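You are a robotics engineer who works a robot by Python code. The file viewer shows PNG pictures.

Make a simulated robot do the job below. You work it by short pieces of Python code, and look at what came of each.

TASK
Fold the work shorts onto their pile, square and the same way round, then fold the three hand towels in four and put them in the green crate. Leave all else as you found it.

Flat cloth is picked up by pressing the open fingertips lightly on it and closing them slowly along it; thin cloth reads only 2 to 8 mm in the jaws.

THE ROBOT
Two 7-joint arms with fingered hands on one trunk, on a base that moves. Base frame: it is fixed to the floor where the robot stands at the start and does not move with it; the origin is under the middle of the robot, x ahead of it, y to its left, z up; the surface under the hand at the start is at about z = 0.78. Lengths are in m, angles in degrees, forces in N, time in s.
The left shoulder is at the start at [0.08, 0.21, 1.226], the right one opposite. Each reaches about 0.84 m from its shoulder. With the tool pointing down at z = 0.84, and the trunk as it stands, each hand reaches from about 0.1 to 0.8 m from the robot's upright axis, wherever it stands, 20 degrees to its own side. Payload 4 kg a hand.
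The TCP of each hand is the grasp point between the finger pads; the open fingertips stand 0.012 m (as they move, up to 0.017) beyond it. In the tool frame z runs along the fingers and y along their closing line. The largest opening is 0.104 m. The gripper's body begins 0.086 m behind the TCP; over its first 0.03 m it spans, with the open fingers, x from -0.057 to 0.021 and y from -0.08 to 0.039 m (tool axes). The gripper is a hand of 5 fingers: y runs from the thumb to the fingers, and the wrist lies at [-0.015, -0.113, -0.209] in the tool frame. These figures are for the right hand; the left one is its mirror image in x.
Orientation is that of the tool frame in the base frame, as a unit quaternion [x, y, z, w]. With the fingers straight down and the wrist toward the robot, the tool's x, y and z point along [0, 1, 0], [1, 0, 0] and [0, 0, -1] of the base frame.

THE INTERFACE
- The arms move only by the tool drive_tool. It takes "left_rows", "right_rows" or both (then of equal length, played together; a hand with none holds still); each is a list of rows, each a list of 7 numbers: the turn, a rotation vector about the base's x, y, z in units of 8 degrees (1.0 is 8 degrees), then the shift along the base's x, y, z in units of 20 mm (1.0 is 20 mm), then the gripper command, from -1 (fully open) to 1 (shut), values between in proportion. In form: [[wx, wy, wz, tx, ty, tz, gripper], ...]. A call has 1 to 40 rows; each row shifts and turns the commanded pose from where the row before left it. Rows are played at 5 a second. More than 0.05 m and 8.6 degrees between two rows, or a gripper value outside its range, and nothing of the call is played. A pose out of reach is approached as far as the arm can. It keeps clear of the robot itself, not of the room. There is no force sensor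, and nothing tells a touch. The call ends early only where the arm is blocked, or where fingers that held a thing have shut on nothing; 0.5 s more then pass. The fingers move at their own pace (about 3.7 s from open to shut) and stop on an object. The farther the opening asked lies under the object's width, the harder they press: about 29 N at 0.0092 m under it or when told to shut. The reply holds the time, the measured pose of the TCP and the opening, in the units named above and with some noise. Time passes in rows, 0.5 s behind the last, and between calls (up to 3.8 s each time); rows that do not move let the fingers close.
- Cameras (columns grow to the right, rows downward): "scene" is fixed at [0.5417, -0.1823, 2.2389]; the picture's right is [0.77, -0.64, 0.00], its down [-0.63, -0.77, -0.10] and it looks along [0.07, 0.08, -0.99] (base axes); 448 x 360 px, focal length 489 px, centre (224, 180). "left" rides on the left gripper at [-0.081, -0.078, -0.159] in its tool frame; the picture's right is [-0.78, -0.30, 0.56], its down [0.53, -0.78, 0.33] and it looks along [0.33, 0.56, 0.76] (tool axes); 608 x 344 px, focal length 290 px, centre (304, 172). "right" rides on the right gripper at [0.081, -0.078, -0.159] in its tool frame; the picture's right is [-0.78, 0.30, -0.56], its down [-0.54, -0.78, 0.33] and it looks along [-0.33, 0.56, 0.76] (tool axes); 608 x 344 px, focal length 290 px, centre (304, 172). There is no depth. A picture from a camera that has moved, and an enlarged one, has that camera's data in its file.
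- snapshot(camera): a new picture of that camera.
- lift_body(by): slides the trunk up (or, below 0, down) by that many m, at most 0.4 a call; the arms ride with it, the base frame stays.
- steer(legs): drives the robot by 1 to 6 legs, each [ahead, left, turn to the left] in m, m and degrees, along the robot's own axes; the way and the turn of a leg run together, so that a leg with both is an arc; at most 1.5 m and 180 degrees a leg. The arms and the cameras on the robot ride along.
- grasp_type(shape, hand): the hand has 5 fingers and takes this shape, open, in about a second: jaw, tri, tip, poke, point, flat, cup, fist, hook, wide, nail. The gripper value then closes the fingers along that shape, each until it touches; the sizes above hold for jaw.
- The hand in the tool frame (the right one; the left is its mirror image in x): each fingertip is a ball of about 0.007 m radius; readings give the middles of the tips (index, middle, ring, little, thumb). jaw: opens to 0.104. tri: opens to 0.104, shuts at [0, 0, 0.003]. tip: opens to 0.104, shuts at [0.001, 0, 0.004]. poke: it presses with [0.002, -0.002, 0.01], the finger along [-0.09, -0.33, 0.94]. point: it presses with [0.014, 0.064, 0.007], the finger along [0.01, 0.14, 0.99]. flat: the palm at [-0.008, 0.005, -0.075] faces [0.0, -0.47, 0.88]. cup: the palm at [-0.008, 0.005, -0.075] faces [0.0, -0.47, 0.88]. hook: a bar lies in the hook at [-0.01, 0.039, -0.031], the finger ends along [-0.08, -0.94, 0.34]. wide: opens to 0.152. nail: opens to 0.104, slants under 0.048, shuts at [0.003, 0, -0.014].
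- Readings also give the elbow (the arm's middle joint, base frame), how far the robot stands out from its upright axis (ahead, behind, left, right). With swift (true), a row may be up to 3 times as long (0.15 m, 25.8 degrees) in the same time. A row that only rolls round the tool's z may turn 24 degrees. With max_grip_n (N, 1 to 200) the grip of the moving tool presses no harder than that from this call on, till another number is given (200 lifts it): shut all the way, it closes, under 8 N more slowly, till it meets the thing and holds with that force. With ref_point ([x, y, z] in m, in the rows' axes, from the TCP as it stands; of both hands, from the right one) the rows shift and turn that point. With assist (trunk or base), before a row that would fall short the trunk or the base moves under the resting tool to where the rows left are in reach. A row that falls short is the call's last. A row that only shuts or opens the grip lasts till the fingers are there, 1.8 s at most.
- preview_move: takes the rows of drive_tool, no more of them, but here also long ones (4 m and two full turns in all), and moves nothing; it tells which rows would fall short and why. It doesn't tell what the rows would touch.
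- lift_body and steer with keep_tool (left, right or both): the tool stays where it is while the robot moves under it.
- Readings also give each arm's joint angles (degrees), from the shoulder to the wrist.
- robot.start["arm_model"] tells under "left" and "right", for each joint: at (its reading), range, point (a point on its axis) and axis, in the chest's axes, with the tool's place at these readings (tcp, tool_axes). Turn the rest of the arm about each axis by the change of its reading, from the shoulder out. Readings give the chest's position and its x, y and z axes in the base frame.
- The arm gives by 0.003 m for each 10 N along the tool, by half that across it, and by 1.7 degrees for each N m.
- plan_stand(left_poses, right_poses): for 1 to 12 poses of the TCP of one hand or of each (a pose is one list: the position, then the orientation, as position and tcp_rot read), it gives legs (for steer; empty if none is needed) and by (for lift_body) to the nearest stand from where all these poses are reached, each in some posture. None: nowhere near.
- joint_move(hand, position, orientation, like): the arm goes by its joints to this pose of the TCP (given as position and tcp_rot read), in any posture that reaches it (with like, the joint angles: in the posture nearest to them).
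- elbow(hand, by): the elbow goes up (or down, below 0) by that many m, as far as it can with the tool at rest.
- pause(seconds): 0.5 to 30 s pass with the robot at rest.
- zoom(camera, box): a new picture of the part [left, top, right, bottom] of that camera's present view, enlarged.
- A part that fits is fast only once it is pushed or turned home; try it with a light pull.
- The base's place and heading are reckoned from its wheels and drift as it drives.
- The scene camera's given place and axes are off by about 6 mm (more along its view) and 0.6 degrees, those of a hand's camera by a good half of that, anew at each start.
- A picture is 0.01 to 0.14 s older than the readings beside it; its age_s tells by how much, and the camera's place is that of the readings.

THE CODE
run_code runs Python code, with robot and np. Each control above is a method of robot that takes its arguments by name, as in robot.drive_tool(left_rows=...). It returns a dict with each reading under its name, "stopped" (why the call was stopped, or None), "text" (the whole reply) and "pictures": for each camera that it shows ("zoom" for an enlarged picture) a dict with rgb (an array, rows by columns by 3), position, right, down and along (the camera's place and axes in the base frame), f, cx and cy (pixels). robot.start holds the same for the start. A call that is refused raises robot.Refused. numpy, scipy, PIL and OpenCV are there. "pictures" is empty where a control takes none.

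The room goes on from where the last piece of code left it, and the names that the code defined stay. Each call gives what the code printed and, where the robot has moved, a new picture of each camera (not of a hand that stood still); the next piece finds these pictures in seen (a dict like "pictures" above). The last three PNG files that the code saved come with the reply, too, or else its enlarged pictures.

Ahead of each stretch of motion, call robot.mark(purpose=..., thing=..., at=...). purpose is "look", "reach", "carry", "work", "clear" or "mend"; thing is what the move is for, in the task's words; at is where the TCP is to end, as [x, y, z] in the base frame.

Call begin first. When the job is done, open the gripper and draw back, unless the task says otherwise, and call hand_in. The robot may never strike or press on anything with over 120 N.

Request:
begin()

```text
The code runs in /workdir/runs/start0.
time_s: 0.0
left_position: [0.3487, 0.3077, 0.9831]
left_tcp_rot: [0.707, 0.707, -0.001, 0.001]
left_opening: 0.1037
left_shape: jaw
left_fingertips: [[-0.0057, 0.0583, 0.0022], [0.011, 0.0583, 0.0037], [0.0277, 0.0598, 0.0005], [0.0431, 0.0571, -0.0194], [0.0001, -0.059, 0.002]]
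left_joint angles: [25.6, 12.8, 11.4, 135.0, 21.1, -115.2, -22.8]
left_elbow: [0.124, 0.227, 0.929]
right_position: [0.5449, -0.1357, 0.9339]
right_tcp_rot: [0.708, 0.706, -0.001, 0.001]
right_opening: 0.1037
right_shape: jaw
right_fingertips: [[0.0054, 0.0582, 0.0028], [-0.0105, 0.0595, 0.0035], [-0.028, 0.0589, 0.0003], [-0.0433, 0.0571, -0.0192], [0.0004, -0.0589, 0.0018]]
right_joint angles: [-7.4, 28.0, -2.9, 98.0, -5.0, -89.3, 8.8]
right_elbow: [0.202, -0.195, 0.952]
trunk travel left (down, up): [-0.601, 0.239]
robot x, y, heading: [-0.0029, 0.0016, 0.1]
stands out: [0.62, 0.27, 0.37, 0.28]
chest position: [0.0025, 0.0005, 1.2262]
chest axes: [[1.0, 0.0, -0.0021], [0.0, 1.0, -0.0004], [0.0021, 0.0004, 1.0]]
at 0 s; pictures: scene, right, left
```

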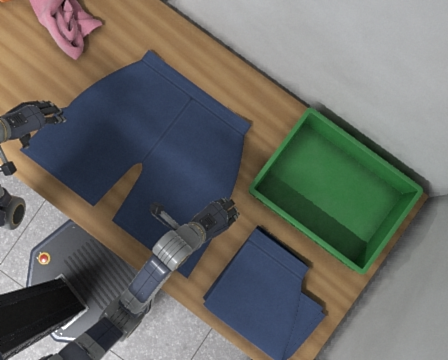

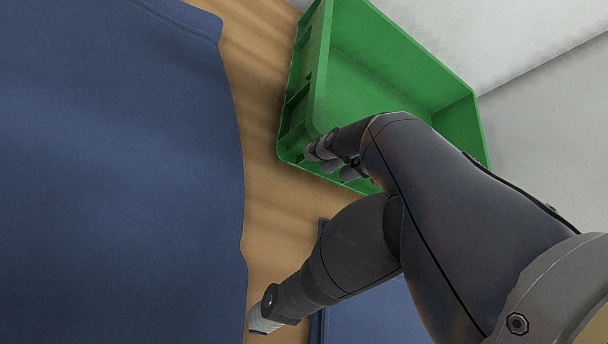

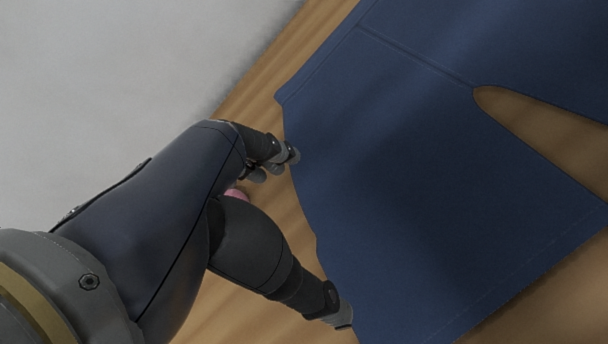

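```python
import numpy as np, cv2
from PIL import Image
print(robot.start.keys())
for k,v in robot.start['pictures'].items():
    print(k,{a:b for a,b in v.items() if a!='rgb'}, v['rgb'].shape)
print(robot.start['arm_model'])
z=robot.zoom(camera='scene',box=[0,0,224,180]); Image.fromarray(z['pictures']['zoom']['rgb']).save('z1.png')
print({a:b for a,b in z['pictures']['zoom'].items() if a!='rgb'}, z['pictures']['zoom']['rgb'].shape)
z=robot.zoom(camera='scene',box=[180,200,360,360]); Image.fromarray(z['pictures']['zoom']['rgb']).save('z2.png')
```

```text
dict_keys(['stopped', 'text', 'time_s', 'left_position', 'left_tcp_rot', 'left_opening', 'left_shape', 'left_fingertips', 'left_joint angles', 'left_elbow', 'right_position', 'right_tcp_rot', 'right_opening', 'right_shape', 'right_fingertips', 'right_joint angles', 'right_elbow', 'trunk travel left (down, up)', 'robot x, y, heading', 'stands out', 'chest position', 'chest axes', 'pictures', 'arm_model'])
scene {'position': array([ 0.5417, -0.1823,  2.2389]), 'right': array([ 0.7699, -0.6381,  0.    ]), 'down': array([-0.6348, -0.7658, -0.1028]), 'along': array([ 0.0656,  0.0792, -0.9947]), 'f': 488.7, 'cx': 224.0, 'cy': 180.0, 'age_s': 0.119} (360, 448, 3)
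right {'position': array([ 0.4661, -0.0538,  1.0916]), 'right': array([ 0.2963, -0.7751,  0.5581]), 'down': array([-0.7771, -0.5354, -0.331 ]), 'along': array([ 0.5553, -0.3355, -0.7609]), 'f': 289.8, 'cx': 304.0, 'cy': 172.0, 'age_s': 0.019} (344, 608, 3)
left {'position': array([0.2714, 0.2256, 1.1407]), 'right': array([-0.2949, -0.7773, -0.5556]), 'down': array([-0.7777,  0.5331, -0.333 ]), 'along': array([ 0.555 ,  0.334 , -0.7618]), 'f': 289.8, 'cx': 304.0, 'cy': 172.0, 'age_s': 0.035} (344, 608, 3)
{'left': {'at': [25.61, 12.79, 11.43, 135.0, 21.11, -115.25, -22.78], 'range': [[-107.0, 107.0], [-66.0, 124.0], [-147.0, 147.0], [2.0, 147.0], [-164.0, 164.0], [-115.0, 115.0], [-172.0, 172.0]], 'point': [[0.0773, 0.2095, 0.0703], [0.0775, 0.2095, 0.0003], [0.0956, 0.2182, -0.0874], [0.1224, 0.2265, -0.2965], [0.1476, 0.2504, -0.2048], [0.2304, 0.3219, -0.0326], [0.2728, 0.3219, -0.0883]], 'axis': [[-0.0021, -0.0004, 1.0], [0.4323, -0.9017, 0.0005], [-0.2016, -0.0961, 0.9748], [0.5978, -0.8004, 0.0448], [-0.4061, -0.3505, -0.8439], [0.3087, -0.9218, 0.2343], [-0.6047, -0.0001, 0.7964]], 'slides': [False, False, False, False, False, False, False], 'tcp': [0.3447, 0.3069, -0.2414], 'tool_axes': [[-0.0003, 1.0, -0.0001], [1.0, 0.0003, 0.0037], [0.0037, -0.0001, -1.0]]}, 'right': {'at': [-7.42, 27.99, -2.86, 97.96, -4.98, -89.34, 8.85], 'range': [[-107.0, 107.0], [-66.0, 124.0], [-147.0, 147.0], [2.0, 147.0], [-164.0, 164.0], [-115.0, 115.0], [-172.0, 172.0]], 'point': [[0.0773, -0.2105, 0.0702], [0.0775, -0.2105, 0.0002], [0.1195, -0.205, -0.0792], [0.2003, -0.1955, -0.2739], [0.2649, -0.1824, -0.2012], [0.4269, -0.1512, -0.0813], [0.4692, -0.1513, -0.137]], 'axis': [[0.0021, 0.0004, -1.0], [0.1291, -0.9916, -0.0001], [0.4671, 0.0609, -0.8821], [0.1726, -0.9847, 0.0234], [0.7941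, 0.1531, 0.5881], [0.1213, -0.9882, 0.0935], [0.6046, -0.0011, -0.7965]], 'slides': [False, False, False, False, False, False, False], 'tcp': [0.5411, -0.1364, -0.2901], 'tool_axes': [[0.0012, 1.0, -0.0004], [1.0, -0.0012, 0.0035], [0.0035, -0.0004, -1.0]]}}
{'position': array([ 0.5417, -0.1823,  2.2389]), 'right': array([ 0.7699, -0.6381,  0.    ]), 'down': array([-0.6348, -0.7658, -0.1028]), 'along': array([ 0.0656,  0.0792, -0.9947]), 'f': 977.4, 'cx': 448.0, 'cy': 360.0, 'age_s': 0.119} (360, 448, 3)
at 0 s; pictures: z1.png, z2.png
```

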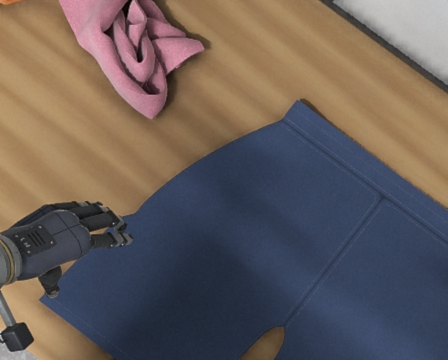

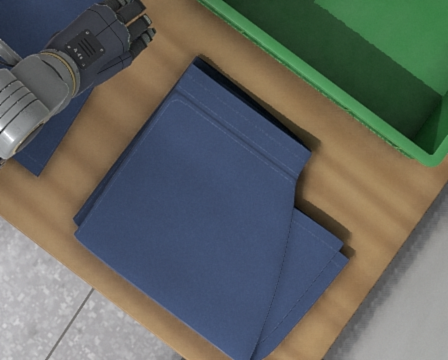

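```python
from scipy.spatial.transform import Rotation as R
def proj(p,P):
    P=np.asarray(P,float); d=P-p['position']
    zc=d@p['along']
    return np.stack([p['cx']+p['f']*(d@p['right'])/zc, p['cy']+p['f']*(d@p['down'])/zc],-1), zc
def ray(p,u,v):
    return p['along']+p['right']*(u-p['cx'])/p['f']+p['down']*(v-p['cy'])/p['f']
def back(p,u,v,z=0.78):
    d=ray(p,u,v); t=(z-p['position'][2])/d[2]; return p['position']+t*d
def ortho(ps,xr,yr,z=0.78,res=0.001,grid=0.05,fn=None,lab=True):
    if isinstance(ps,dict): ps=[ps]
    xs=np.arange(xr[1],xr[0],-res); ys=np.arange(yr[1],yr[0],-res)
    X,Y=np.meshgrid(xs,ys,indexing='ij'); P=np.stack([X,Y,np.full_like(X,z)],-1)
    out=np.zeros(X.shape+(3,),np.uint8)
    for p in ps:
        uv,zc=proj(p,P); h,w=p['rgb'].shape[:2]
        m=(zc>0)&(uv[...,0]>=0)&(uv[...,0]<=w)&(uv[...,1]>=0)&(uv[...,1]<=h)
        im=cv2.remap(np.ascontiguousarray(p['rgb']),(uv[...,0]-.5).astype(np.float32),(uv[...,1]-.5).astype(np.float32),cv2.INTER_CUBIC,borderMode=cv2.BORDER_REPLICATE)
        out[m]=im[m]
    if grid:
        ov=out.copy()
        for x in np.arange(np.ceil(xr[0]/grid)*grid,xr[1],grid):
            r=int(round((xr[1]-x)/res)); cv2.line(ov,(0,r),(out.shape[1],r),(255,255,255),1)
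        for y in np.arange(np.ceil(yr[0]/grid)*grid,yr[1],grid):
            c=int(round((yr[1]-y)/res)); cv2.line(ov,(c,0),(c,out.shape[0]),(255,255,255),1)
        out=cv2.addWeighted(out,0.8,ov,0.2,0)
        if lab:
            for x in np.arange(np.ceil(xr[0]/grid)*grid,xr[1],grid):
                r=int(round((xr[1]-x)/res)); cv2.putText(out,'%.2f'%x,(2,r+4),0,0.38,(255,255,0),1,cv2.LINE_AA)
            for y in np.arange(np.ceil(yr[0]/grid)*grid,yr[1],grid):
                c=int(round((yr[1]-y)/res)); cv2.putText(out,'%.2f'%y,(c-16,11),0,0.35,(255,255,0),1,cv2.LINE_AA)
    if fn: Image.fromarray(out).save(fn)
    return out
def scene_tiles(n=3,boxes=None):
    ps=[]
    W,H=448,360
    if boxes is None:
        boxes=[[max(0,i*W//n-2),max(0,j*H//n-2),min(W,(i+1)*W//n+2),min(H,(j+1)*H//n+2)] for i in range(n) for j in range(n)]
    for b in boxes:
        ps.append(robot.zoom(camera='scene',box=b)['pictures']['zoom'])
    return ps
S0=scene_tiles(4)
o=ortho(S0,(0.1,1.05),(-0.85,0.8),res=0.00125,grid=0.1,fn='map.png')
```

```text
at 0 s; pictures: map.png
```

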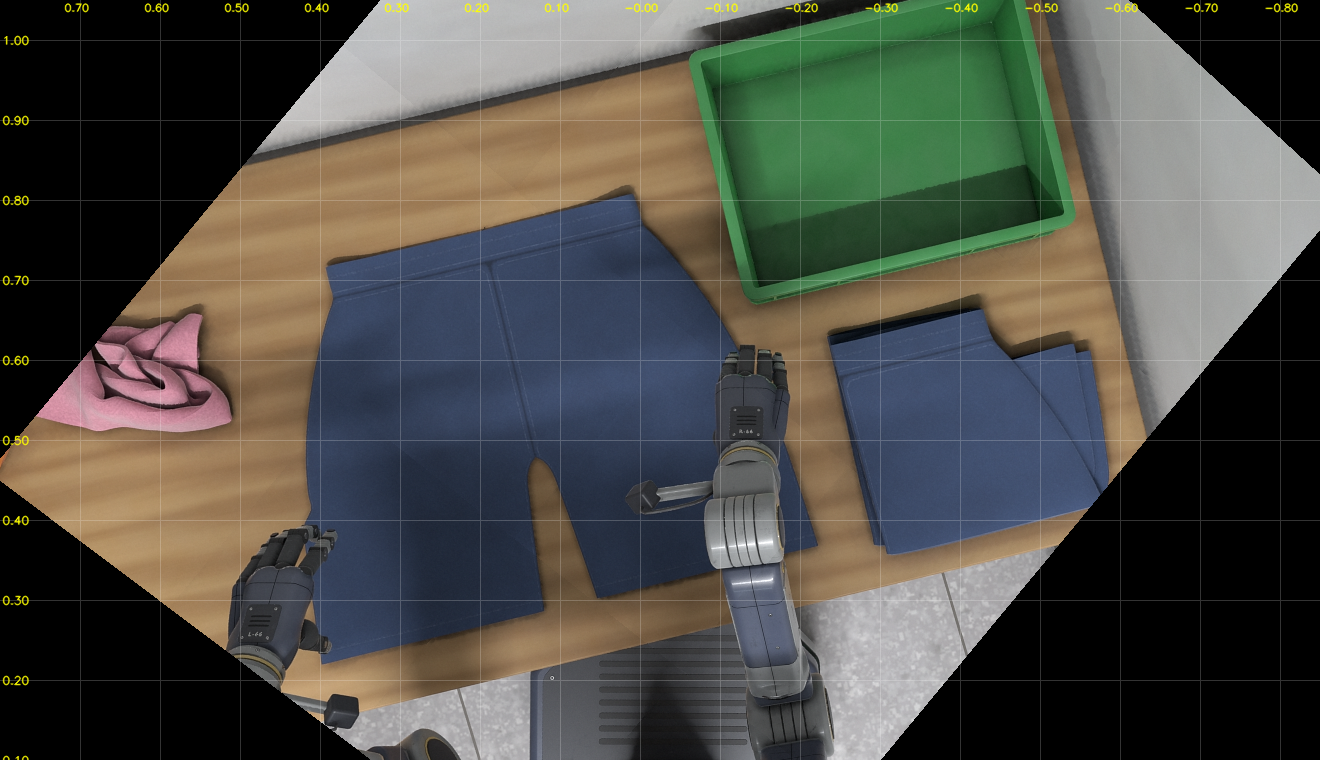

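```python
def zsave(box,fn,cam='scene',scale=2,gain=1.0):
    p=robot.zoom(camera=cam,box=box)['pictures']['zoom']
    im=np.clip(p['rgb'].astype(float)*gain,0,255).astype(np.uint8)
    im=cv2.resize(im,None,fx=scale,fy=scale,interpolation=cv2.INTER_CUBIC)
    Image.fromarray(im).save(fn); return p
zsave([230,215,320,287],'a.png',gain=1.6)
zsave([195,265,285,337],'b.png',gain=1.6)
zsave([260,270,350,360],'c.png',gain=1.6)
```

```text
at 0 s; pictures: a.png, b.png, c.png
```

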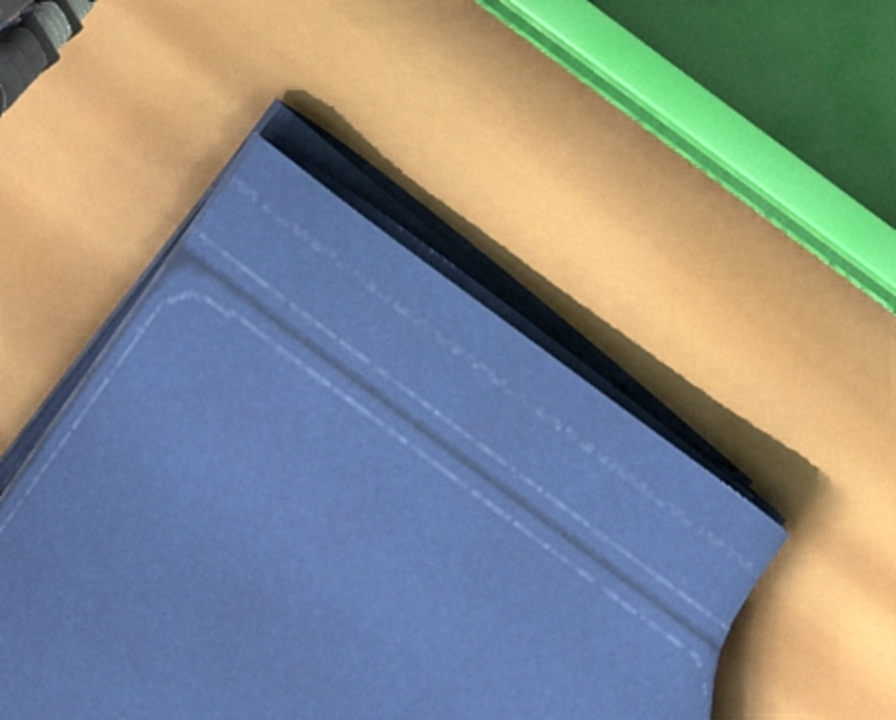

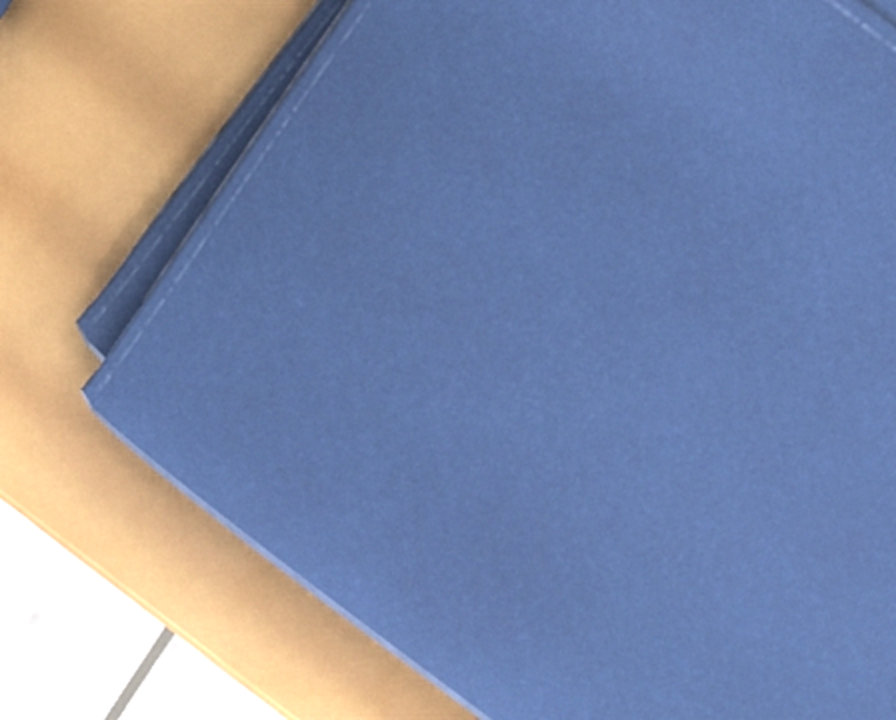

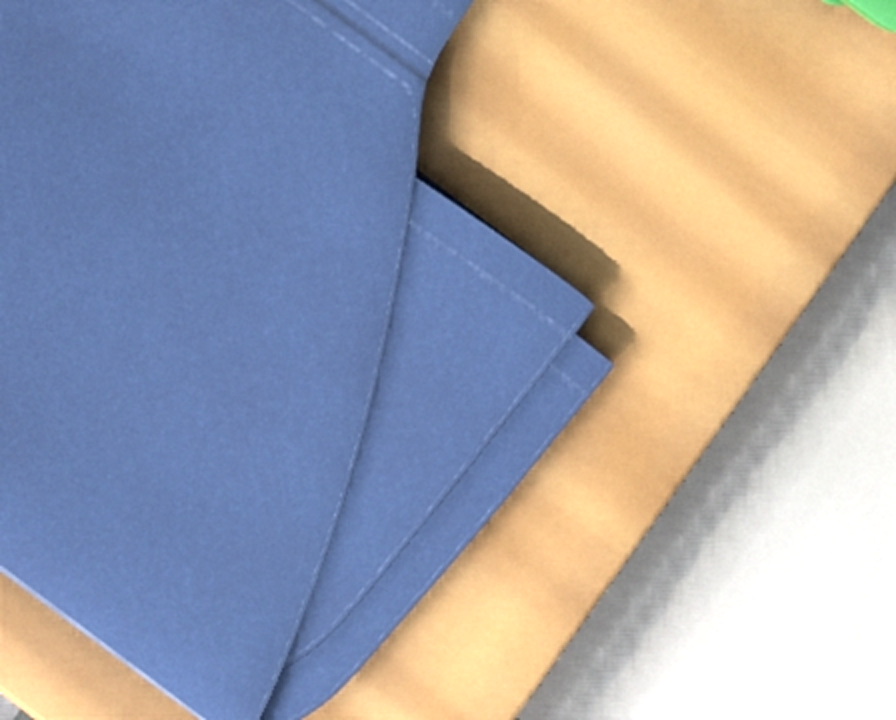

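```python
TH=np.radians(13.3)
U=np.array([np.cos(TH),np.sin(TH),0]); V=np.array([-np.sin(TH),np.cos(TH),0]); Z=np.array([0,0,1.])
def T(u,v,z=0.78): return U*u+V*v+Z*z
def toT(P): P=np.asarray(P,float); return np.stack([P@U,P@V,P[...,2]],-1)
def orthoT(ps,ur,vr,z=0.78,res=0.001,grid=0.05,fn=None,gain=1.0,marks=None):
    if isinstance(ps,dict): ps=[ps]
    us=np.arange(ur[1],ur[0],-res); vs=np.arange(vr[1],vr[0],-res)
    A,B=np.meshgrid(us,vs,indexing='ij'); P=A[...,None]*U+B[...,None]*V+Z*z
    out=np.zeros(A.shape+(3,),np.uint8)
    for p in ps:
        uv,zc=proj(p,P); h,w=p['rgb'].shape[:2]
        m=(zc>0)&(uv[...,0]>=0)&(uv[...,0]<=w)&(uv[...,1]>=0)&(uv[...,1]<=h)
        im=cv2.remap(np.ascontiguousarray(p['rgb']),(uv[...,0]-.5).astype(np.float32),(uv[...,1]-.5).astype(np.float32),cv2.INTER_CUBIC,borderMode=cv2.BORDER_REPLICATE)
        out[m]=im[m]
    raw=out.copy()
    out=np.clip(out*float(gain),0,255).astype(np.uint8)
    if grid:
        ov=out.copy()
        gu=np.arange(np.ceil(ur[0]/grid)*grid,ur[1],grid); gv=np.arange(np.ceil(vr[0]/grid)*grid,vr[1],grid)
        for x in gu:
            r=int(round((ur[1]-x)/res)); cv2.line(ov,(0,r),(out.shape[1],r),(255,255,255),1)
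        for y in gv:
            c=int(round((vr[1]-y)/res)); cv2.line(ov,(c,0),(c,out.shape[0]),(255,255,255),1)
        out=cv2.addWeighted(out,0.8,ov,0.2,0)
        for x in gu:
            r=int(round((ur[1]-x)/res)); cv2.putText(out,'%.2f'%x,(2,r+4),0,0.38,(255,255,0),1,cv2.LINE_AA)
        for y in gv:
            c=int(round((vr[1]-y)/res)); cv2.putText(out,'%.2f'%y,(c-16,11),0,0.35,(255,255,0),1,cv2.LINE_AA)
    for m in (marks or []):
        cv2.circle(out,(int(round((vr[1]-m[1])/res)),int(round((ur[1]-m[0])/res))),4,(255,0,0),1,cv2.LINE_AA)
    if fn: Image.fromarray(out).save(fn)
    return raw
orthoT(S0,(0.2,1.0),(-0.75,0.65),res=0.001,grid=0.05,fn='map.png',gain=1.3)
zsave([105,40,195,112],'a.png',gain=1.6)
zsave([70,150,160,222],'b.png',gain=1.6)
```

```text
at 0 s; pictures: map.png, a.png, b.png
```

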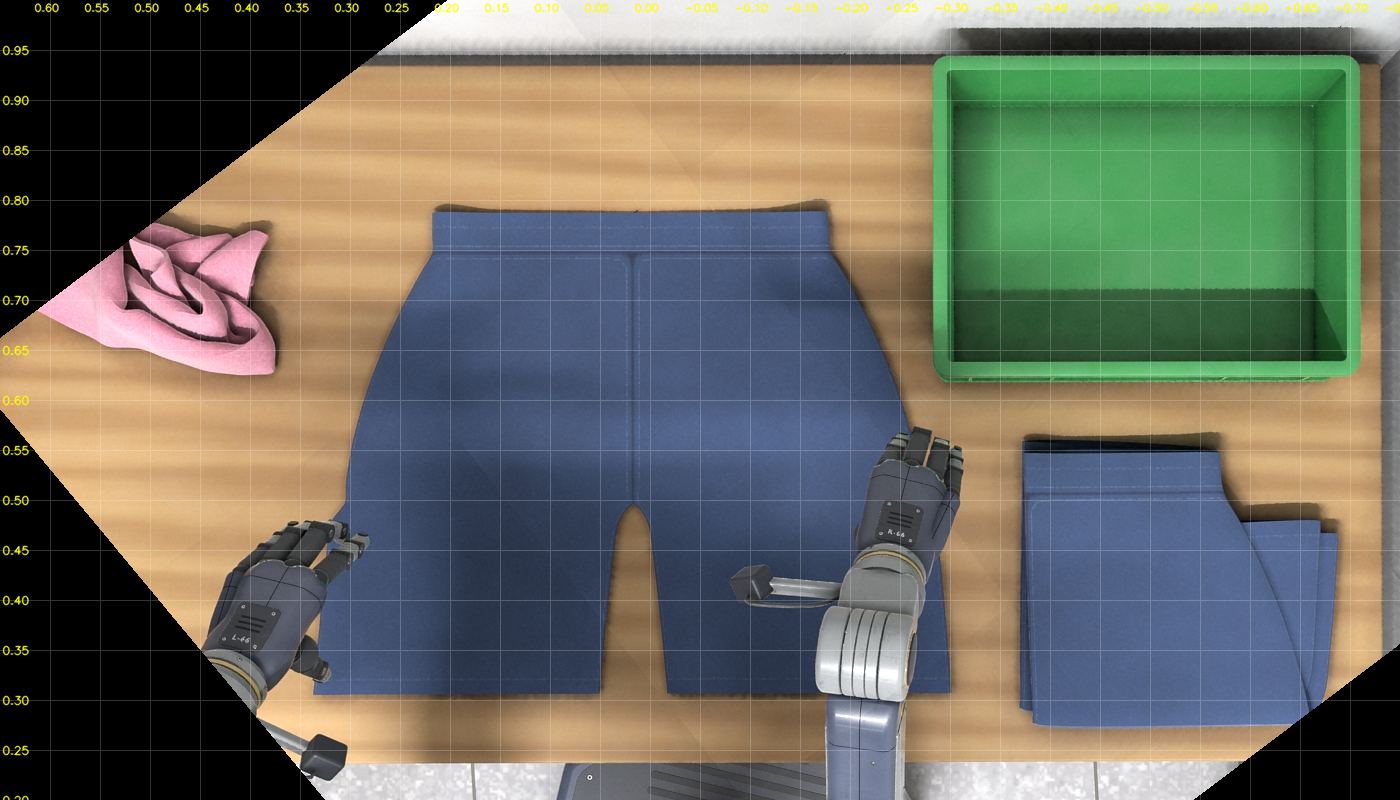

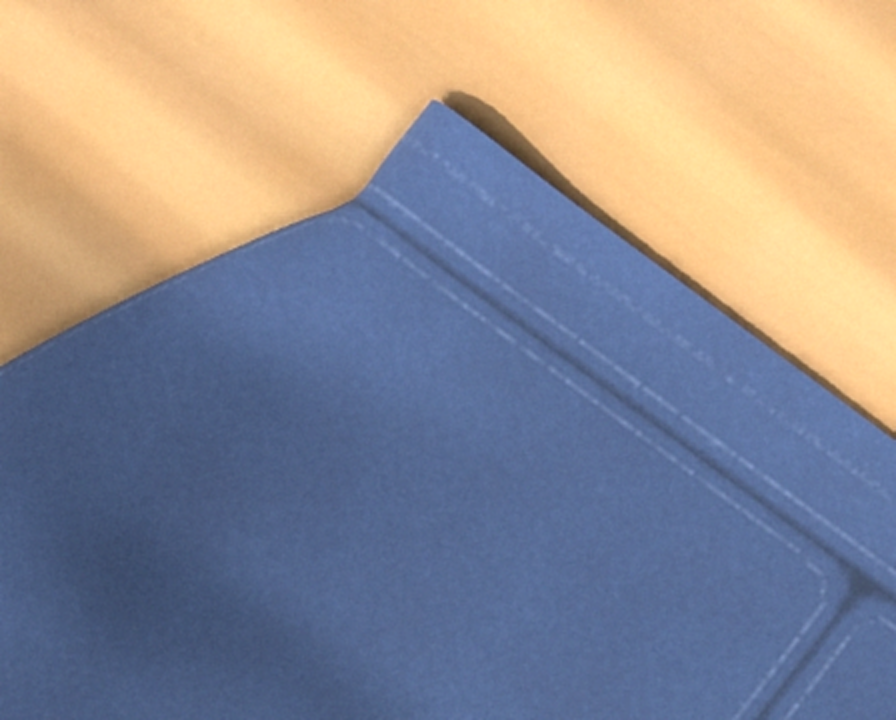

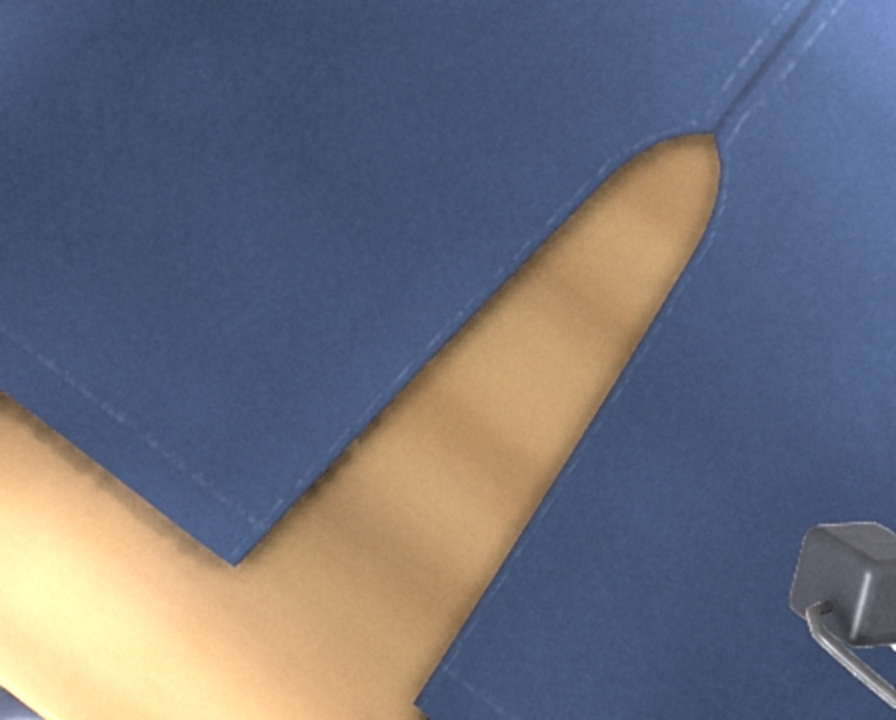

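```python
def cam_tiles(cam,n=2):
    W,H=608,344
    return [robot.zoom(camera=cam,box=[max(0,i*W//n-2),max(0,j*H//n-2),min(W,(i+1)*W//n+2),min(H,(j+1)*H//n+2)])['pictures']['zoom'] for i in range(n) for j in range(n)]
L0=cam_tiles('left',3); R0=cam_tiles('right',3)
orthoT(L0,(0.2,1.0),(-0.35,0.85),res=0.001,grid=0.05,fn='a.png',gain=1.5)
orthoT(R0,(0.2,1.0),(-0.85,0.35),res=0.001,grid=0.05,fn='b.png',gain=1.5)
```

```text
at 0 s; pictures: a.png, b.png
```

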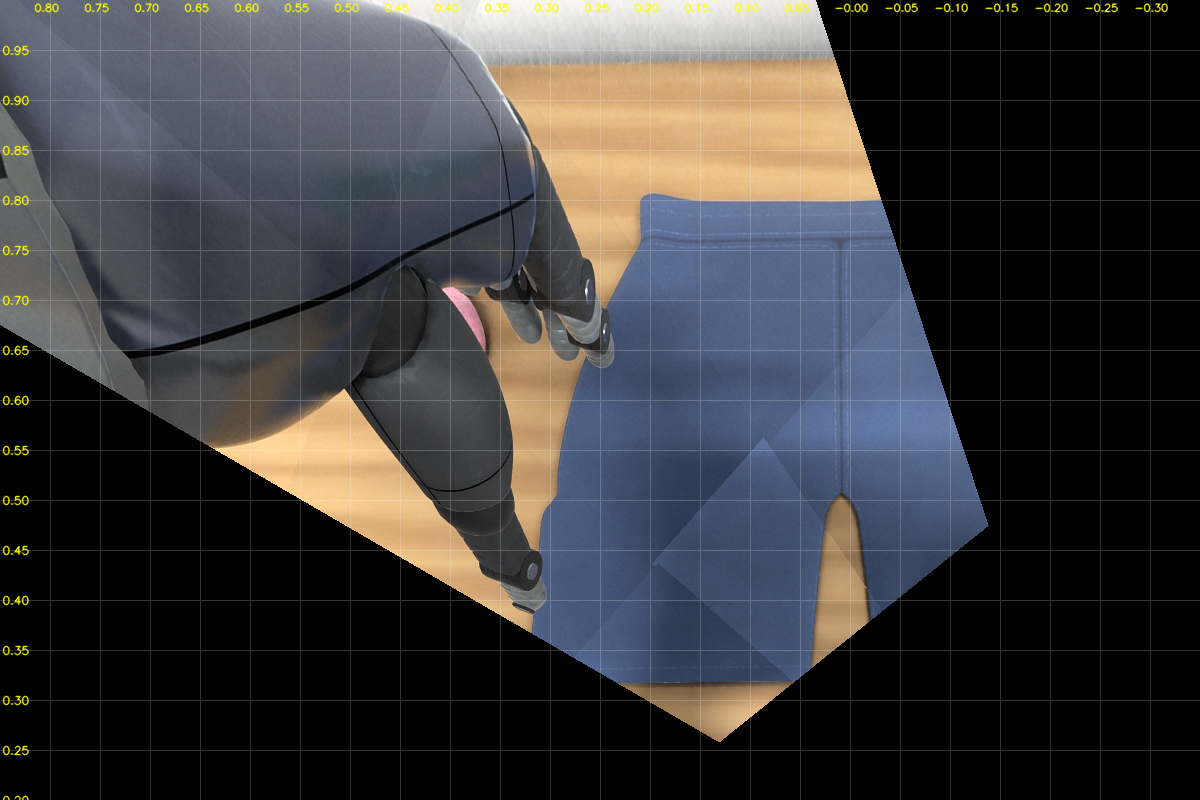

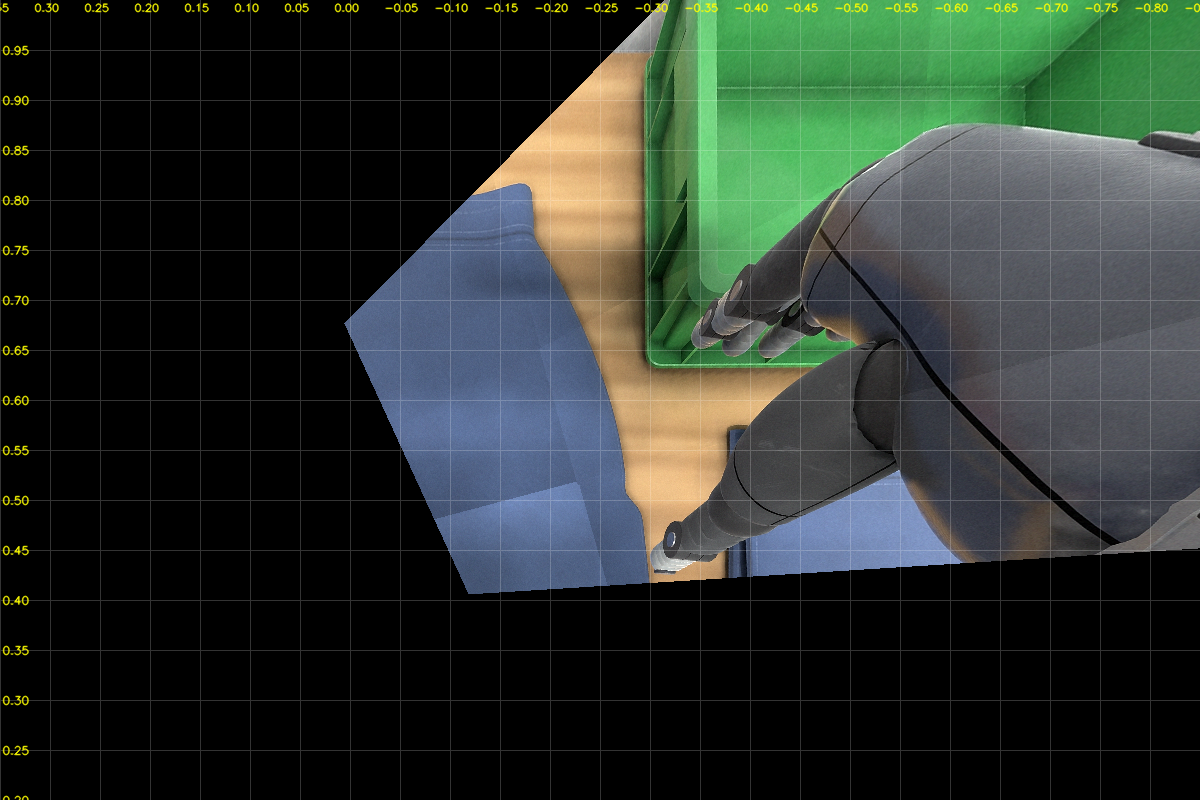

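```python
zsave([0,170,236,360],'a.png',gain=1.5)
orthoT(S0,(-0.4,0.6),(-0.6,0.6),z=1.1,res=0.0012,grid=0.1,fn='b.png',gain=1.5)
print(robot.start['text'])
```

```text
time_s: 0.0
left_position: [0.3487, 0.3077, 0.9831]
left_tcp_rot: [0.707, 0.707, -0.001, 0.001]
left_opening: 0.1037
left_shape: jaw
left_fingertips: [[-0.0057, 0.0583, 0.0022], [0.011, 0.0583, 0.0037], [0.0277, 0.0598, 0.0005], [0.0431, 0.0571, -0.0194], [0.0001, -0.059, 0.002]]
left_joint angles: [25.6, 12.8, 11.4, 135.0, 21.1, -115.2, -22.8]
left_elbow: [0.124, 0.227, 0.929]
right_position: [0.5449, -0.1357, 0.9339]
right_tcp_rot: [0.708, 0.706, -0.001, 0.001]
right_opening: 0.1037
right_shape: jaw
right_fingertips: [[0.0054, 0.0582, 0.0028], [-0.0105, 0.0595, 0.0035], [-0.028, 0.0589, 0.0003], [-0.0433, 0.0571, -0.0192], [0.0004, -0.0589, 0.0018]]
right_joint angles: [-7.4, 28.0, -2.9, 98.0, -5.0, -89.3, 8.8]
right_elbow: [0.202, -0.195, 0.952]
trunk travel left (down, up): [-0.601, 0.239]
robot x, y, heading: [-0.0029, 0.0016, 0.1]
stands out: [0.62, 0.27, 0.37, 0.28]
chest position: [0.0025, 0.0005, 1.2262]
chest axes: [[1.0, 0.0, -0.0021], [0.0, 1.0, -0.0004], [0.0021, 0.0004, 1.0]]
at 0 s; pictures: a.png, b.png
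```

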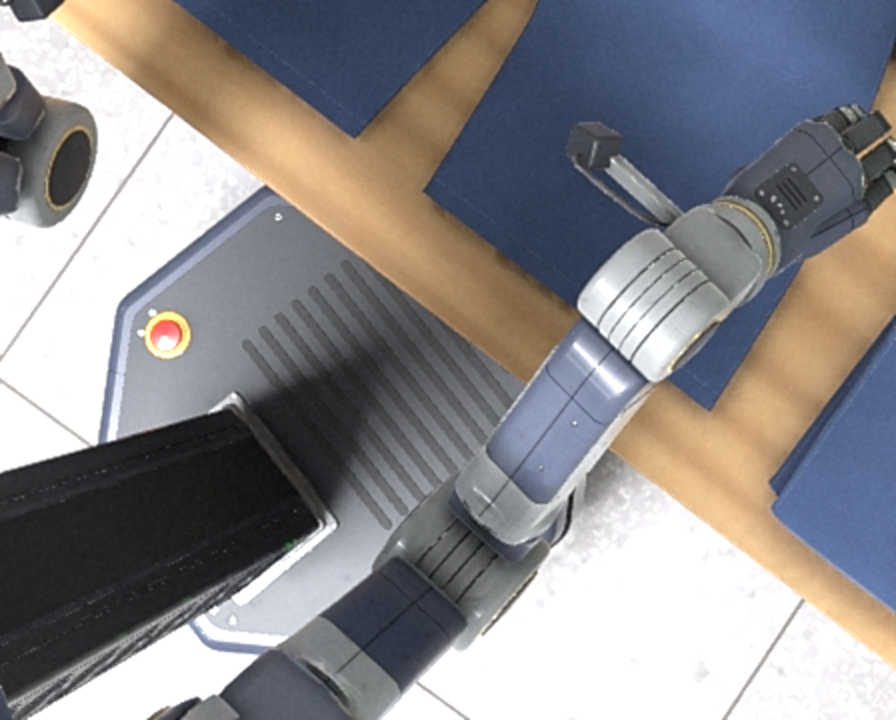

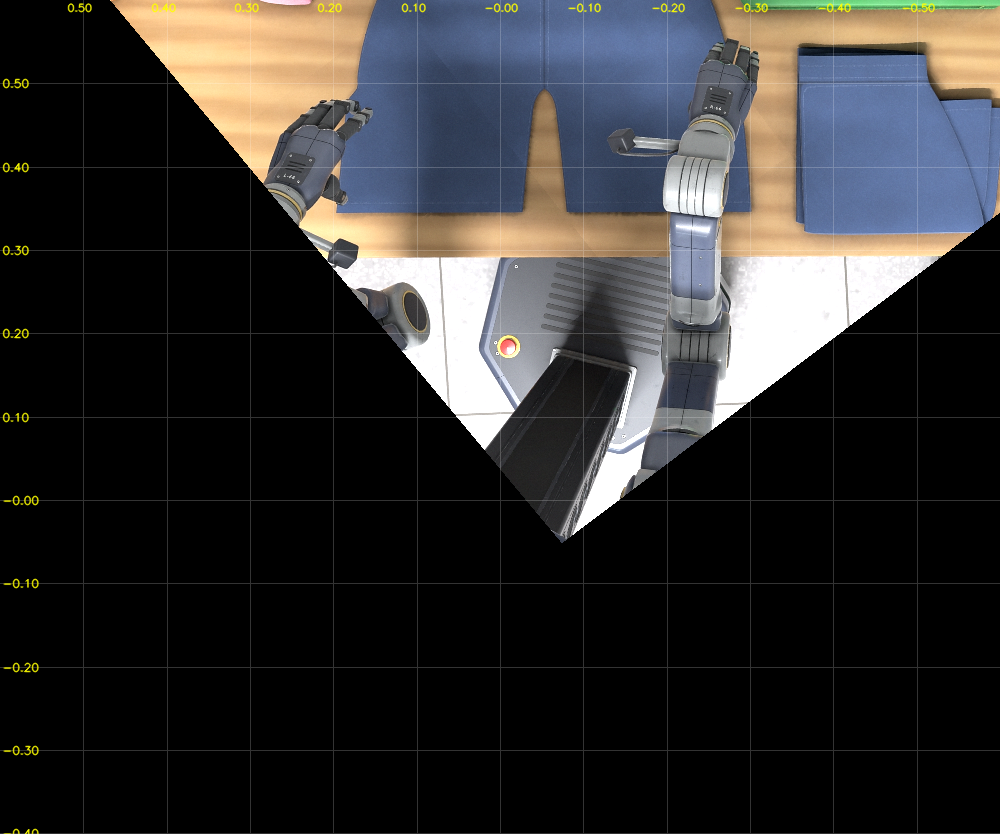

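```python
from scipy.optimize import least_squares
AM=robot.start['arm_model']
def rotm(ax,a):
    ax=np.asarray(ax,float); ax=ax/np.linalg.norm(ax); K=np.array([[0,-ax[2],ax[1]],[ax[2],0,-ax[0]],[-ax[1],ax[0],0]])
    return np.eye(3)+np.sin(a)*K+(1-np.cos(a))*K@K
def fk(h,q):
    m=AM[h]; Rm=np.eye(3); t=np.zeros(3); pts=[]
    for i in range(7):
        p=np.array(m['point'][i]); pts.append(Rm@p+t)
        Ri=rotm(m['axis'][i],np.radians(q[i]-m['at'][i]))
        t=t+Rm@(p-Ri@p); Rm=Rm@Ri
    return Rm@np.array(m['tcp'])+t, Rm@np.array(m['tool_axes']).T, pts
def ori(yaw=0,tilt=0,roll=0):
    """yaw: heading of tool y from U toward V; tilt>0: fingers point toward tool +y heading; roll>0: fingers point to the left of the heading"""
    R0=np.array([[0,1,0],[1,0,0],[0,0,-1.]]).T
    return rotm(Z,TH+np.radians(yaw))@rotm([1,0,0],np.radians(roll))@rotm([0,1,0],-np.radians(tilt))@R0
def chest(st):
    u0,v0,ph,zc=st
    return T(u0,v0,zc), rotm(Z,TH+np.radians(ph))
def ik(h,st,P,Rt,q0=None,w=0.002):
    c,Rc=chest(st); p=Rc.T@(P-c); Rl=Rc.T@Rt
    m=AM[h]; lo,hi=np.array(m['range']).T
    if q0 is None: q0=np.array([0,28,0,98,0,-89,0.])
    q0=np.clip(q0,lo+1,hi-1)
    def f(q):
        a,b,_=fk(h,q)
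        return np.r_[(a-p)*100,R.from_matrix(b@Rl.T).as_rotvec()*20,(q-q0)*w]
    s=least_squares(f,q0,bounds=(lo,hi),max_nfev=80)
    a,b,pts=fk(h,s.x)
    return s.x,np.linalg.norm(a-p),np.degrees(R.from_matrix(b@Rl.T).magnitude()),[Rc@x+c for x in pts]
def segd(a,b,c,d):
    s=np.linspace(0,1,12)[:,None]; A=a+(b-a)*s; B=c+(d-c)*s
    return np.linalg.norm(A[:,None]-B[None],axis=-1).min()
def caps(h,pts,P,Rt):
    sx=1 if h=='right' else -1
    cam=P+Rt@np.array([0.081*sx,-0.078,-0.159]); palm=P+Rt@np.array([-0.015*sx,-0.02,-0.08])
    return [(pts[1],pts[3],0.05),(pts[3],pts[5],0.045),(pts[5],palm,0.048),(palm,P,0.04),(cam,cam,0.025)]
def clear(cl,cr): return min(segd(a,b,c,d)-r-s for a,b,r in cl for c,d,s in cr)
def check(st,poses,ql=None,qr=None):
    for (PL,RL,PR,RR) in poses:
        ql,el,al,pl=ik('left',st,PL,RL,ql); qr,er,ar,pr=ik('right',st,PR,RR,qr)
        print('L',np.round(ql),'%.3f %.0f'%(el,al),'elb',np.round(toT(pl[3]),2),'| R',np.round(qr),'%.3f %.0f'%(er,ar),'elb',np.round(toT(pr[3]),2),'clr %.3f'%clear(caps('left',pl,PL,RL),caps('right',pr,PR,RR)))
    return ql,qr
cv=0.011
def foldpose(a,an=None):
    an=a if an is None else an
    rn,rf=0.26,0.145
    PL=T(0.35,cv+rn*np.cos(np.radians(an)),0.795+rn*0.95*np.sin(np.radians(an)))
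    PR=T(0.775,cv+rf*np.cos(np.radians(a)),0.795+rf*0.95*np.sin(np.radians(a)))
    return PL,ori(-80,-20*an/180),PR,ori(65,10*a/180)
for st,st2 in [((0.10,0.05,20,1.226),(0.10,-0.20,20,1.226)),((0.12,0.08,15,1.226),(0.12,-0.22,15,1.226)),((0.10,0.05,25,1.26),(0.10,-0.20,25,1.26))]:
    print(st)
    ql,qr=check(st,[foldpose(0),foldpose(20,30),foldpose(45,60)])
    ql,qr=check(st2,[foldpose(135,120),foldpose(160,150),foldpose(180)],ql,qr)
```

```text
(0.1, 0.05, 20, 1.226)
L [   2.   -1.    3.  102.   38. -108.  -95.] 0.000 0 elb [0.08 0.26 0.93] | R [ -1.  52.   7.  30.  26. -59. -59.] 0.000 0 elb [ 0.45 -0.04  1.03] clr 0.279
L [  43.   17.  -55.  119.   54. -115.  -59.] 0.000 0 elb [0.12 0.35 0.94] | R [  0.  51.   7.  41.  25. -68. -55.] 0.000 0 elb [ 0.45 -0.04  1.02] clr 0.214
L [  11.   40.  -48.  123.   64. -113.  -19.] 0.000 0 elb [0.25 0.38 0.99] | R [  3.  50.   7.  52.  26. -78. -54.] 0.000 0 elb [ 0.45 -0.06  1.02] clr 0.131
L [   5.   46.  -51.  120.   63. -115.  -12.] 0.000 0 elb [0.28 0.12 1.01] | R [ -0.  49.   8.  50.  29. -71. -54.] 0.000 0 elb [ 0.45 -0.29  1.02] clr 0.103
L [ -8.  40. -64. 107.  45. -99.  -9.] 0.000 0 elb [0.28 0.08 0.99] | R [  3.  45.  10.  48.  32. -68. -63.] 0.000 0 elb [ 0.43 -0.31  1.  ] clr 0.015
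L [-12.  32. -72.  89.  35. -82. -13.] 0.000 0 elb [0.25 0.06 0.97] | R [  4.  43.  12.  41.  36. -62. -71.] 0.000 0 elb [ 0.43 -0.31  0.99] clr 0.014
(0.12, 0.08, 15, 1.226)
L [  -2.  -10.    7.  110.   39. -104.  -93.] 0.000 0 elb [0.07 0.28 0.93] | R [ -4.  49.   5.  35.  27. -62. -59.] 0.000 0 elb [ 0.45 -0.03  1.01] clr 0.268
L [-106.  -22.   91.  128.   58. -106.  -50.] 0.000 0 elb [0.12 0.42 0.95] | R [ -3.  48.   5.  45.  27. -70. -55.] 0.000 0 elb [ 0.45 -0.04  1.01] clr 0.207
L [   9.   37.  -48.  129.   60. -115.  -11.] 0.000 0 elb [0.29 0.38 0.98] | R [  1.  48.   6.  55.  28. -80. -55.] 0.000 0 elb [ 0.45 -0.05  1.01] clr 0.124
L [  19.   46.  -57.  129.   68. -115.   -8.] 0.000 0 elb [0.3  0.13 1.01] | R [ -8.  50.   6.  48.  29. -68. -51.] 0.000 0 elb [ 0.45 -0.32  1.02] clr 0.127
L [   5.   39.  -74.  116.   46. -100.   -4.] 0.000 0 elb [0.31 0.08 0.99] | R [ -5.  45.   8.  47.  33. -65. -59.] 0.000 0 elb [ 0.44 -0.33  1.  ] clr 0.040
L [  4.  30. -86.  98.  33. -82.  -8.] 0.000 0 elb [0.28 0.07 0.97] | R [ -4.  44.   9.  40.  36. -58. -67.] 0.000 0 elb [ 0.43 -0.34  1.  ] clr 0.035
(0.1, 0.05, 25, 1.26)
L [  -0.    2.   -2.   93.   37. -102.  -98.] 0.000 0 elb [0.07 0.27 0.96] | R [  5.  47.   8.  31.  27. -57. -62.] 0.000 0 elb [ 0.45 -0.03  1.04] clr 0.281
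L [  13.   10.  -27.  112.   43. -115.  -71.] 0.000 0 elb [0.1  0.3  0.96] | R [  6.  46.   7.  43.  26. -66. -58.] 0.000 0 elb [ 0.45 -0.04  1.04] clr 0.209
L [  -1.   30.  -39.  118.   52. -115.  -32.] 0.000 0 elb [0.2  0.34 0.99] | R [  9.  44.   8.  54.  27. -76. -57.] 0.000 0 elb [ 0.45 -0.05  1.03] clr 0.123
L [  -3.   37.  -47.  116.   52. -115.  -24.] 0.000 0 elb [0.23 0.1  1.01] | R [  5.  44.   9.  53.  30. -70. -57.] 0.000 0 elb [ 0.44 -0.29  1.03] clr 0.093
L [-16.  32. -57. 101.  38. -98. -19.] 0.000 0 elb [0.23 0.06 1.  ] | R [  8.  40.  11.  49.  34. -66. -66.] 0.000 0 elb [ 0.43 -0.3   1.02] clr 0.012
L [-22.  27. -62.  81.  30. -78. -22.] 0.000 0 elb [0.21 0.05 0.99] | R [ 10.  40.  13.  40.  38. -60. -75.] 0.000 0 elb [ 0.43 -0.31  1.02] clr 0.014
at 0 s; pictures: none, as the robot has not moved
```

```python
from scipy.spatial.transform import Slerp
from scipy.interpolate import PchipInterpolator
ST={'r':robot.start}
GR={'left':-1.0,'right':-1.0}
CMD={}
def gcmd(op): return float(np.clip(1-2*op/0.104,-1,1))
def meas(h): r=ST['r']; return np.array(r[h+'_position'],float), R.from_quat(r[h+'_tcp_rot']).as_matrix()
def sync():
    for h in GR: CMD[h]=meas(h)
sync()
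def yawof(Rt):
    y=Rt[:,1]; z=Rt[:,2]
    return np.degrees(np.arctan2(y@V,y@U)), np.round(toT(z),2)
def stand():
    r=ST['r']; x,y,hd=r['robot x, y, heading']; p=toT([x,y,0]); return (p[0],p[1],hd-np.degrees(TH),r['chest position'][2])
def rep(r=None):
    if r is not None: ST['r']=r
    r=ST['r']
    print('t=%.1f stopped=%s stand=%s'%(r['time_s'],r['stopped'],np.round(stand(),3)))
    for h in GR:
        P,Rt=meas(h); yw,zz=yawof(Rt)
        print(' ',h,'T',np.round(toT(P),4),'err',np.round(toT(P-CMD[h][0])*1000,1),'yaw %.0f'%yw,'z',zz,'open',r[h+'_opening'],'q',np.round(r[h+'_joint angles']).astype(int).tolist(),'elb',np.round(toT(r[h+'_elbow']),2))
    if r['stopped']: print(r['text'])
def plan(L=None,Rr=None,step=0.04,astep=7.5,n=None,ease=True):
    """L,Rr: lists of (P,Rot,grip or None) of equal length; smooth path through them"""
    W={h:w for h,w in (('left',L),('right',Rr)) if w}
    K=len(next(iter(W.values())))
    Ps={};Rs={};Gs={}
    for h,w in W.items():
        P=[CMD[h][0]];Q=[CMD[h][1]];G=[GR[h]]
        for k in w:
            P.append(P[-1] if k[0] is None else np.asarray(k[0],float)); Q.append(Q[-1] if (len(k)<2 or k[1] is None) else k[1]); G.append(G[-1] if (len(k)<3 or k[2] is None) else k[2])
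        Ps[h]=np.array(P);Rs[h]=R.from_matrix(np.array(Q));Gs[h]=np.array(G)
    steps=np.broadcast_to(step,(K,))
    d=np.array([max([max(np.linalg.norm(Ps[h][i+1]-Ps[h][i])/steps[i],np.degrees((Rs[h][i+1]*Rs[h][i].inv()).magnitude())/astep) for h in W]+[0.3]) for i in range(K)])
    s=np.r_[0,np.cumsum(d)]
    N=n or int(np.ceil(s[-1]))+(2 if ease else 0)
    while True:
        w=np.ones(N)
        if ease and N>=3: w[0]=w[-1]=0.4
        if ease and N>=7: w[0]=w[-1]=0.33; w[1]=w[-2]=0.7
        t=np.clip(np.r_[0,np.cumsum(w)]/w.sum()*s[-1],0,s[-1])
        rows={};ok=True;tr={}
        for h in W:
            p=PchipInterpolator(s,Ps[h],axis=0)(t); q=Slerp(s,Rs[h])(t); g=np.interp(t,s,Gs[h])
            dp=np.diff(p,axis=0); dq=np.degrees((q[1:]*q[:-1].inv()).as_rotvec())
            if np.linalg.norm(dp,axis=1).max()>0.0495 or np.linalg.norm(dq,axis=1).max()>8.5: ok=False
            rows[h]=np.c_[dq/8,dp/0.02,np.clip(g[1:],-1,1)]; tr[h]=(p[1:],q[1:].as_matrix(),g[1:])
        if ok: return rows,tr
        N+=1
def prev(rows):
    N=len(next(iter(rows.values())))
    r=robot.preview_move(**{h+'_rows':v[:40].tolist() for h,v in rows.items()}); print('preview',N,'rows:',r['text'][:900]); return r
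def play(rows,tr,quiet=False,**kw):
    N=len(next(iter(rows.values())))
    for i in range(0,N,40):
        r=robot.drive_tool(**{h+'_rows':v[i:i+40].tolist() for h,v in rows.items()},**kw)
        j=min(N,i+40)-1
        for h in rows: CMD[h]=(tr[h][0][j],tr[h][1][j]); GR[h]=float(tr[h][2][j])
        ST['r']=r
        if r['stopped']:
            rep(); sync(); return r
    if not quiet: rep()
    return r
def move(L=None,Rr=None,step=0.04,astep=7.5,n=None,ease=True,quiet=False,**kw):
    rows,tr=plan(L,Rr,step,astep,n,ease); return play(rows,tr,quiet,**kw)
def leg_to(u,v,ph):
    x,y,hd=ST['r']['robot x, y, heading']; P=T(u,v); d=P[:2]-[x,y]
    dth=np.radians(ph)+TH-np.radians(hd)
    a=np.radians(hd)+dth/2
    loc=np.array([d[0]*np.cos(a)+d[1]*np.sin(a),-d[0]*np.sin(a)+d[1]*np.cos(a)])
    if abs(dth)>1e-6: loc*= (dth/2)/np.sin(dth/2)
    return [float(loc[0]),float(loc[1]),float(np.degrees(dth))]
def goto(u,v,ph,**kw):
    lg=leg_to(u,v,ph); r=robot.steer(legs=[lg],**kw); ST['r']=r; sync(); print('leg',np.round(lg,3)); rep(); return r
def foldpose(a,an=None,yl=-80,yr=60):
    an=a if an is None else an
    rn,rf=0.26,0.145
    PL=T(0.35,cv+rn*np.cos(np.radians(an)),0.795+rn*0.95*np.sin(np.radians(an)))
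    PR=T(0.775,cv+rf*np.cos(np.radians(a)),0.795+rf*0.95*np.sin(np.radians(a)))
    return PL,ori(yl,-20*an/180),PR,ori(yr,10*a/180)
for st,st2 in [((0.13,0.09,7,1.226),(0.12,-0.28,24,1.226))]:
    ql,qr=check(st,[foldpose(0),foldpose(28),foldpose(55,yl=-88,yr=55)])
    ql,qr=check(st2,[foldpose(125,yl=-71,yr=72),foldpose(152,yl=-75,yr=72),foldpose(180,yl=-78,yr=72)],ql,qr)
print(leg_to(0.13,0.09,7))
```

```text
L [  -1.  -19.   15.  115.   42. -101.  -93.] 0.000 0 elb [0.06 0.29 0.95] | R [-12.  52.   4.  30.  26. -57. -54.] 0.000 0 elb [ 0.44 -0.04  1.03] clr 0.273
L [ -42.  -11.   44.  134.   47. -115.  -63.] 0.000 0 elb [0.11 0.34 0.93] | R [-10.  50.   4.  45.  25. -69. -50.] 0.000 0 elb [ 0.44 -0.04  1.02] clr 0.215
L [-107.   -7.   87.  143.   46. -115.  -42.] 0.031 9 elb [0.17 0.35 0.93] | R [ -7.  48.   6.  58.  24. -77. -46.] 0.000 0 elb [ 0.44 -0.06  1.01] clr 0.144
L [  19.   43.  -56.  125.   65. -115.  -14.] 0.000 0 elb [0.24 0.09 1.  ] | R [ -5.  54.   7.  45.  27. -70. -52.] 0.000 0 elb [ 0.48 -0.32  1.04] clr 0.127
L [  10.   35.  -73.  116.   45. -101.  -14.] 0.000 0 elb [0.23 0.05 0.98] | R [ -1.  47.  10.  47.  31. -68. -60.] 0.000 0 elb [ 0.46 -0.35  1.01] clr 0.065
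L [ 11.  27. -87. 100.  34. -84. -21.] 0.000 0 elb [0.21 0.04 0.96] | R [  1.  44.  12.  39.  36. -61. -71.] 0.000 0 elb [ 0.45 -0.36  1.  ] clr 0.064
[0.1281763005804915, 0.09530309609652302, 20.200000000000003]
at 0 s; pictures: none, as the robot has not moved
```

```python
robot.mark(purpose='reach',thing='work shorts',at=T(0.775,0.18,0.80).tolist())
r=goto(0.12,0.09,8)
```

```text
leg [ 0.119  0.094 21.2  ]
t=2.1 stopped=None stand=[0.124 0.089 7.6   1.226]
  left T [0.4252 0.4389 0.9834] err [0. 0. 0.] yaw 8 z [-0. -0. -1.] open 0.1037 q [26, 13, 11, 135, 21, -115, -23] elb [0.21 0.33 0.93]
  right T [0.6787 0.026  0.9342] err [0. 0. 0.] yaw 8 z [-0. -0. -1.] open 0.1037 q [-8, 28, -3, 98, -5, -89, 9] elb [ 0.35 -0.08  0.95]
at 2 s; pictures: scene, right, left
```

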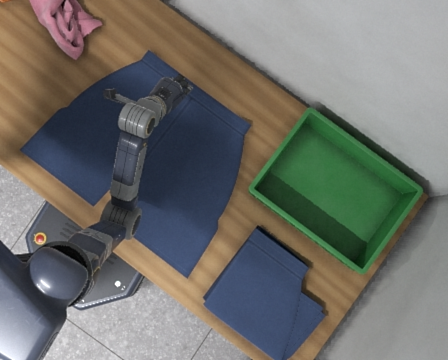

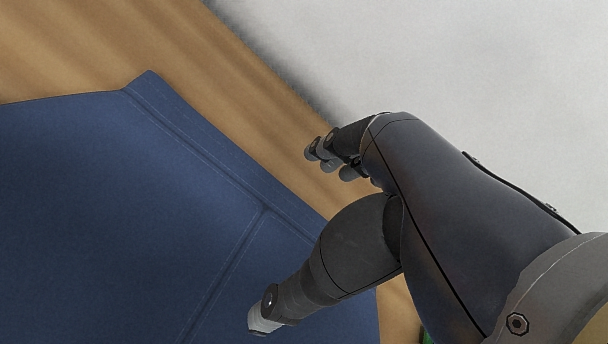

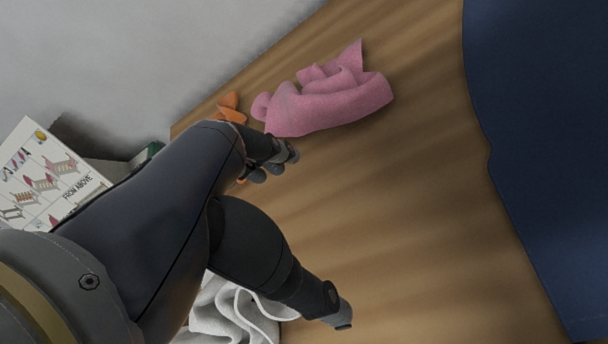

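```python
zsave([0,100,180,250],'a.png',cam='left',gain=1.3)
L1=cam_tiles('left',3)
orthoT(L1,(0.1,1.1),(0.15,1.55),res=0.0012,grid=0.05,fn='b.png',gain=1.5)
def fixcam(p,du=0.011,dv=-0.007):
    q=dict(p); c=p['position']; a=T(0.55,0.0)-c; b=T(0.55+du,dv)-c
    a/=np.linalg.norm(a); b/=np.linalg.norm(b); ax=np.cross(a,b); M=R.from_rotvec(ax).as_matrix()
    for k in ('right','down','along'): q[k]=M@p[k]
    return q
OFF=[0.011,-0.007]
def scene(n=4,boxes=None): return [fixcam(p,*OFF) for p in scene_tiles(n,boxes)]
S1=scene()
R1=cam_tiles('right',3)
a=orthoT(S1,(0.25,0.95),(-0.25,0.45),res=0.001,grid=0.05,fn='t1.png',gain=1.3)
b=orthoT(R1,(0.25,0.95),(-0.25,0.45),res=0.001,grid=0.05,fn='t2.png',gain=1.5)
def cat(fns,fn,ax=1): Image.fromarray(np.concatenate([np.array(Image.open(f)) for f in fns],ax)).save(fn)
cat(['t1.png','t2.png'],'c.png')
import os
os.remove('t1.png');os.remove('t2.png')
```

```text
at 2 s; pictures: a.png, b.png, c.png
```

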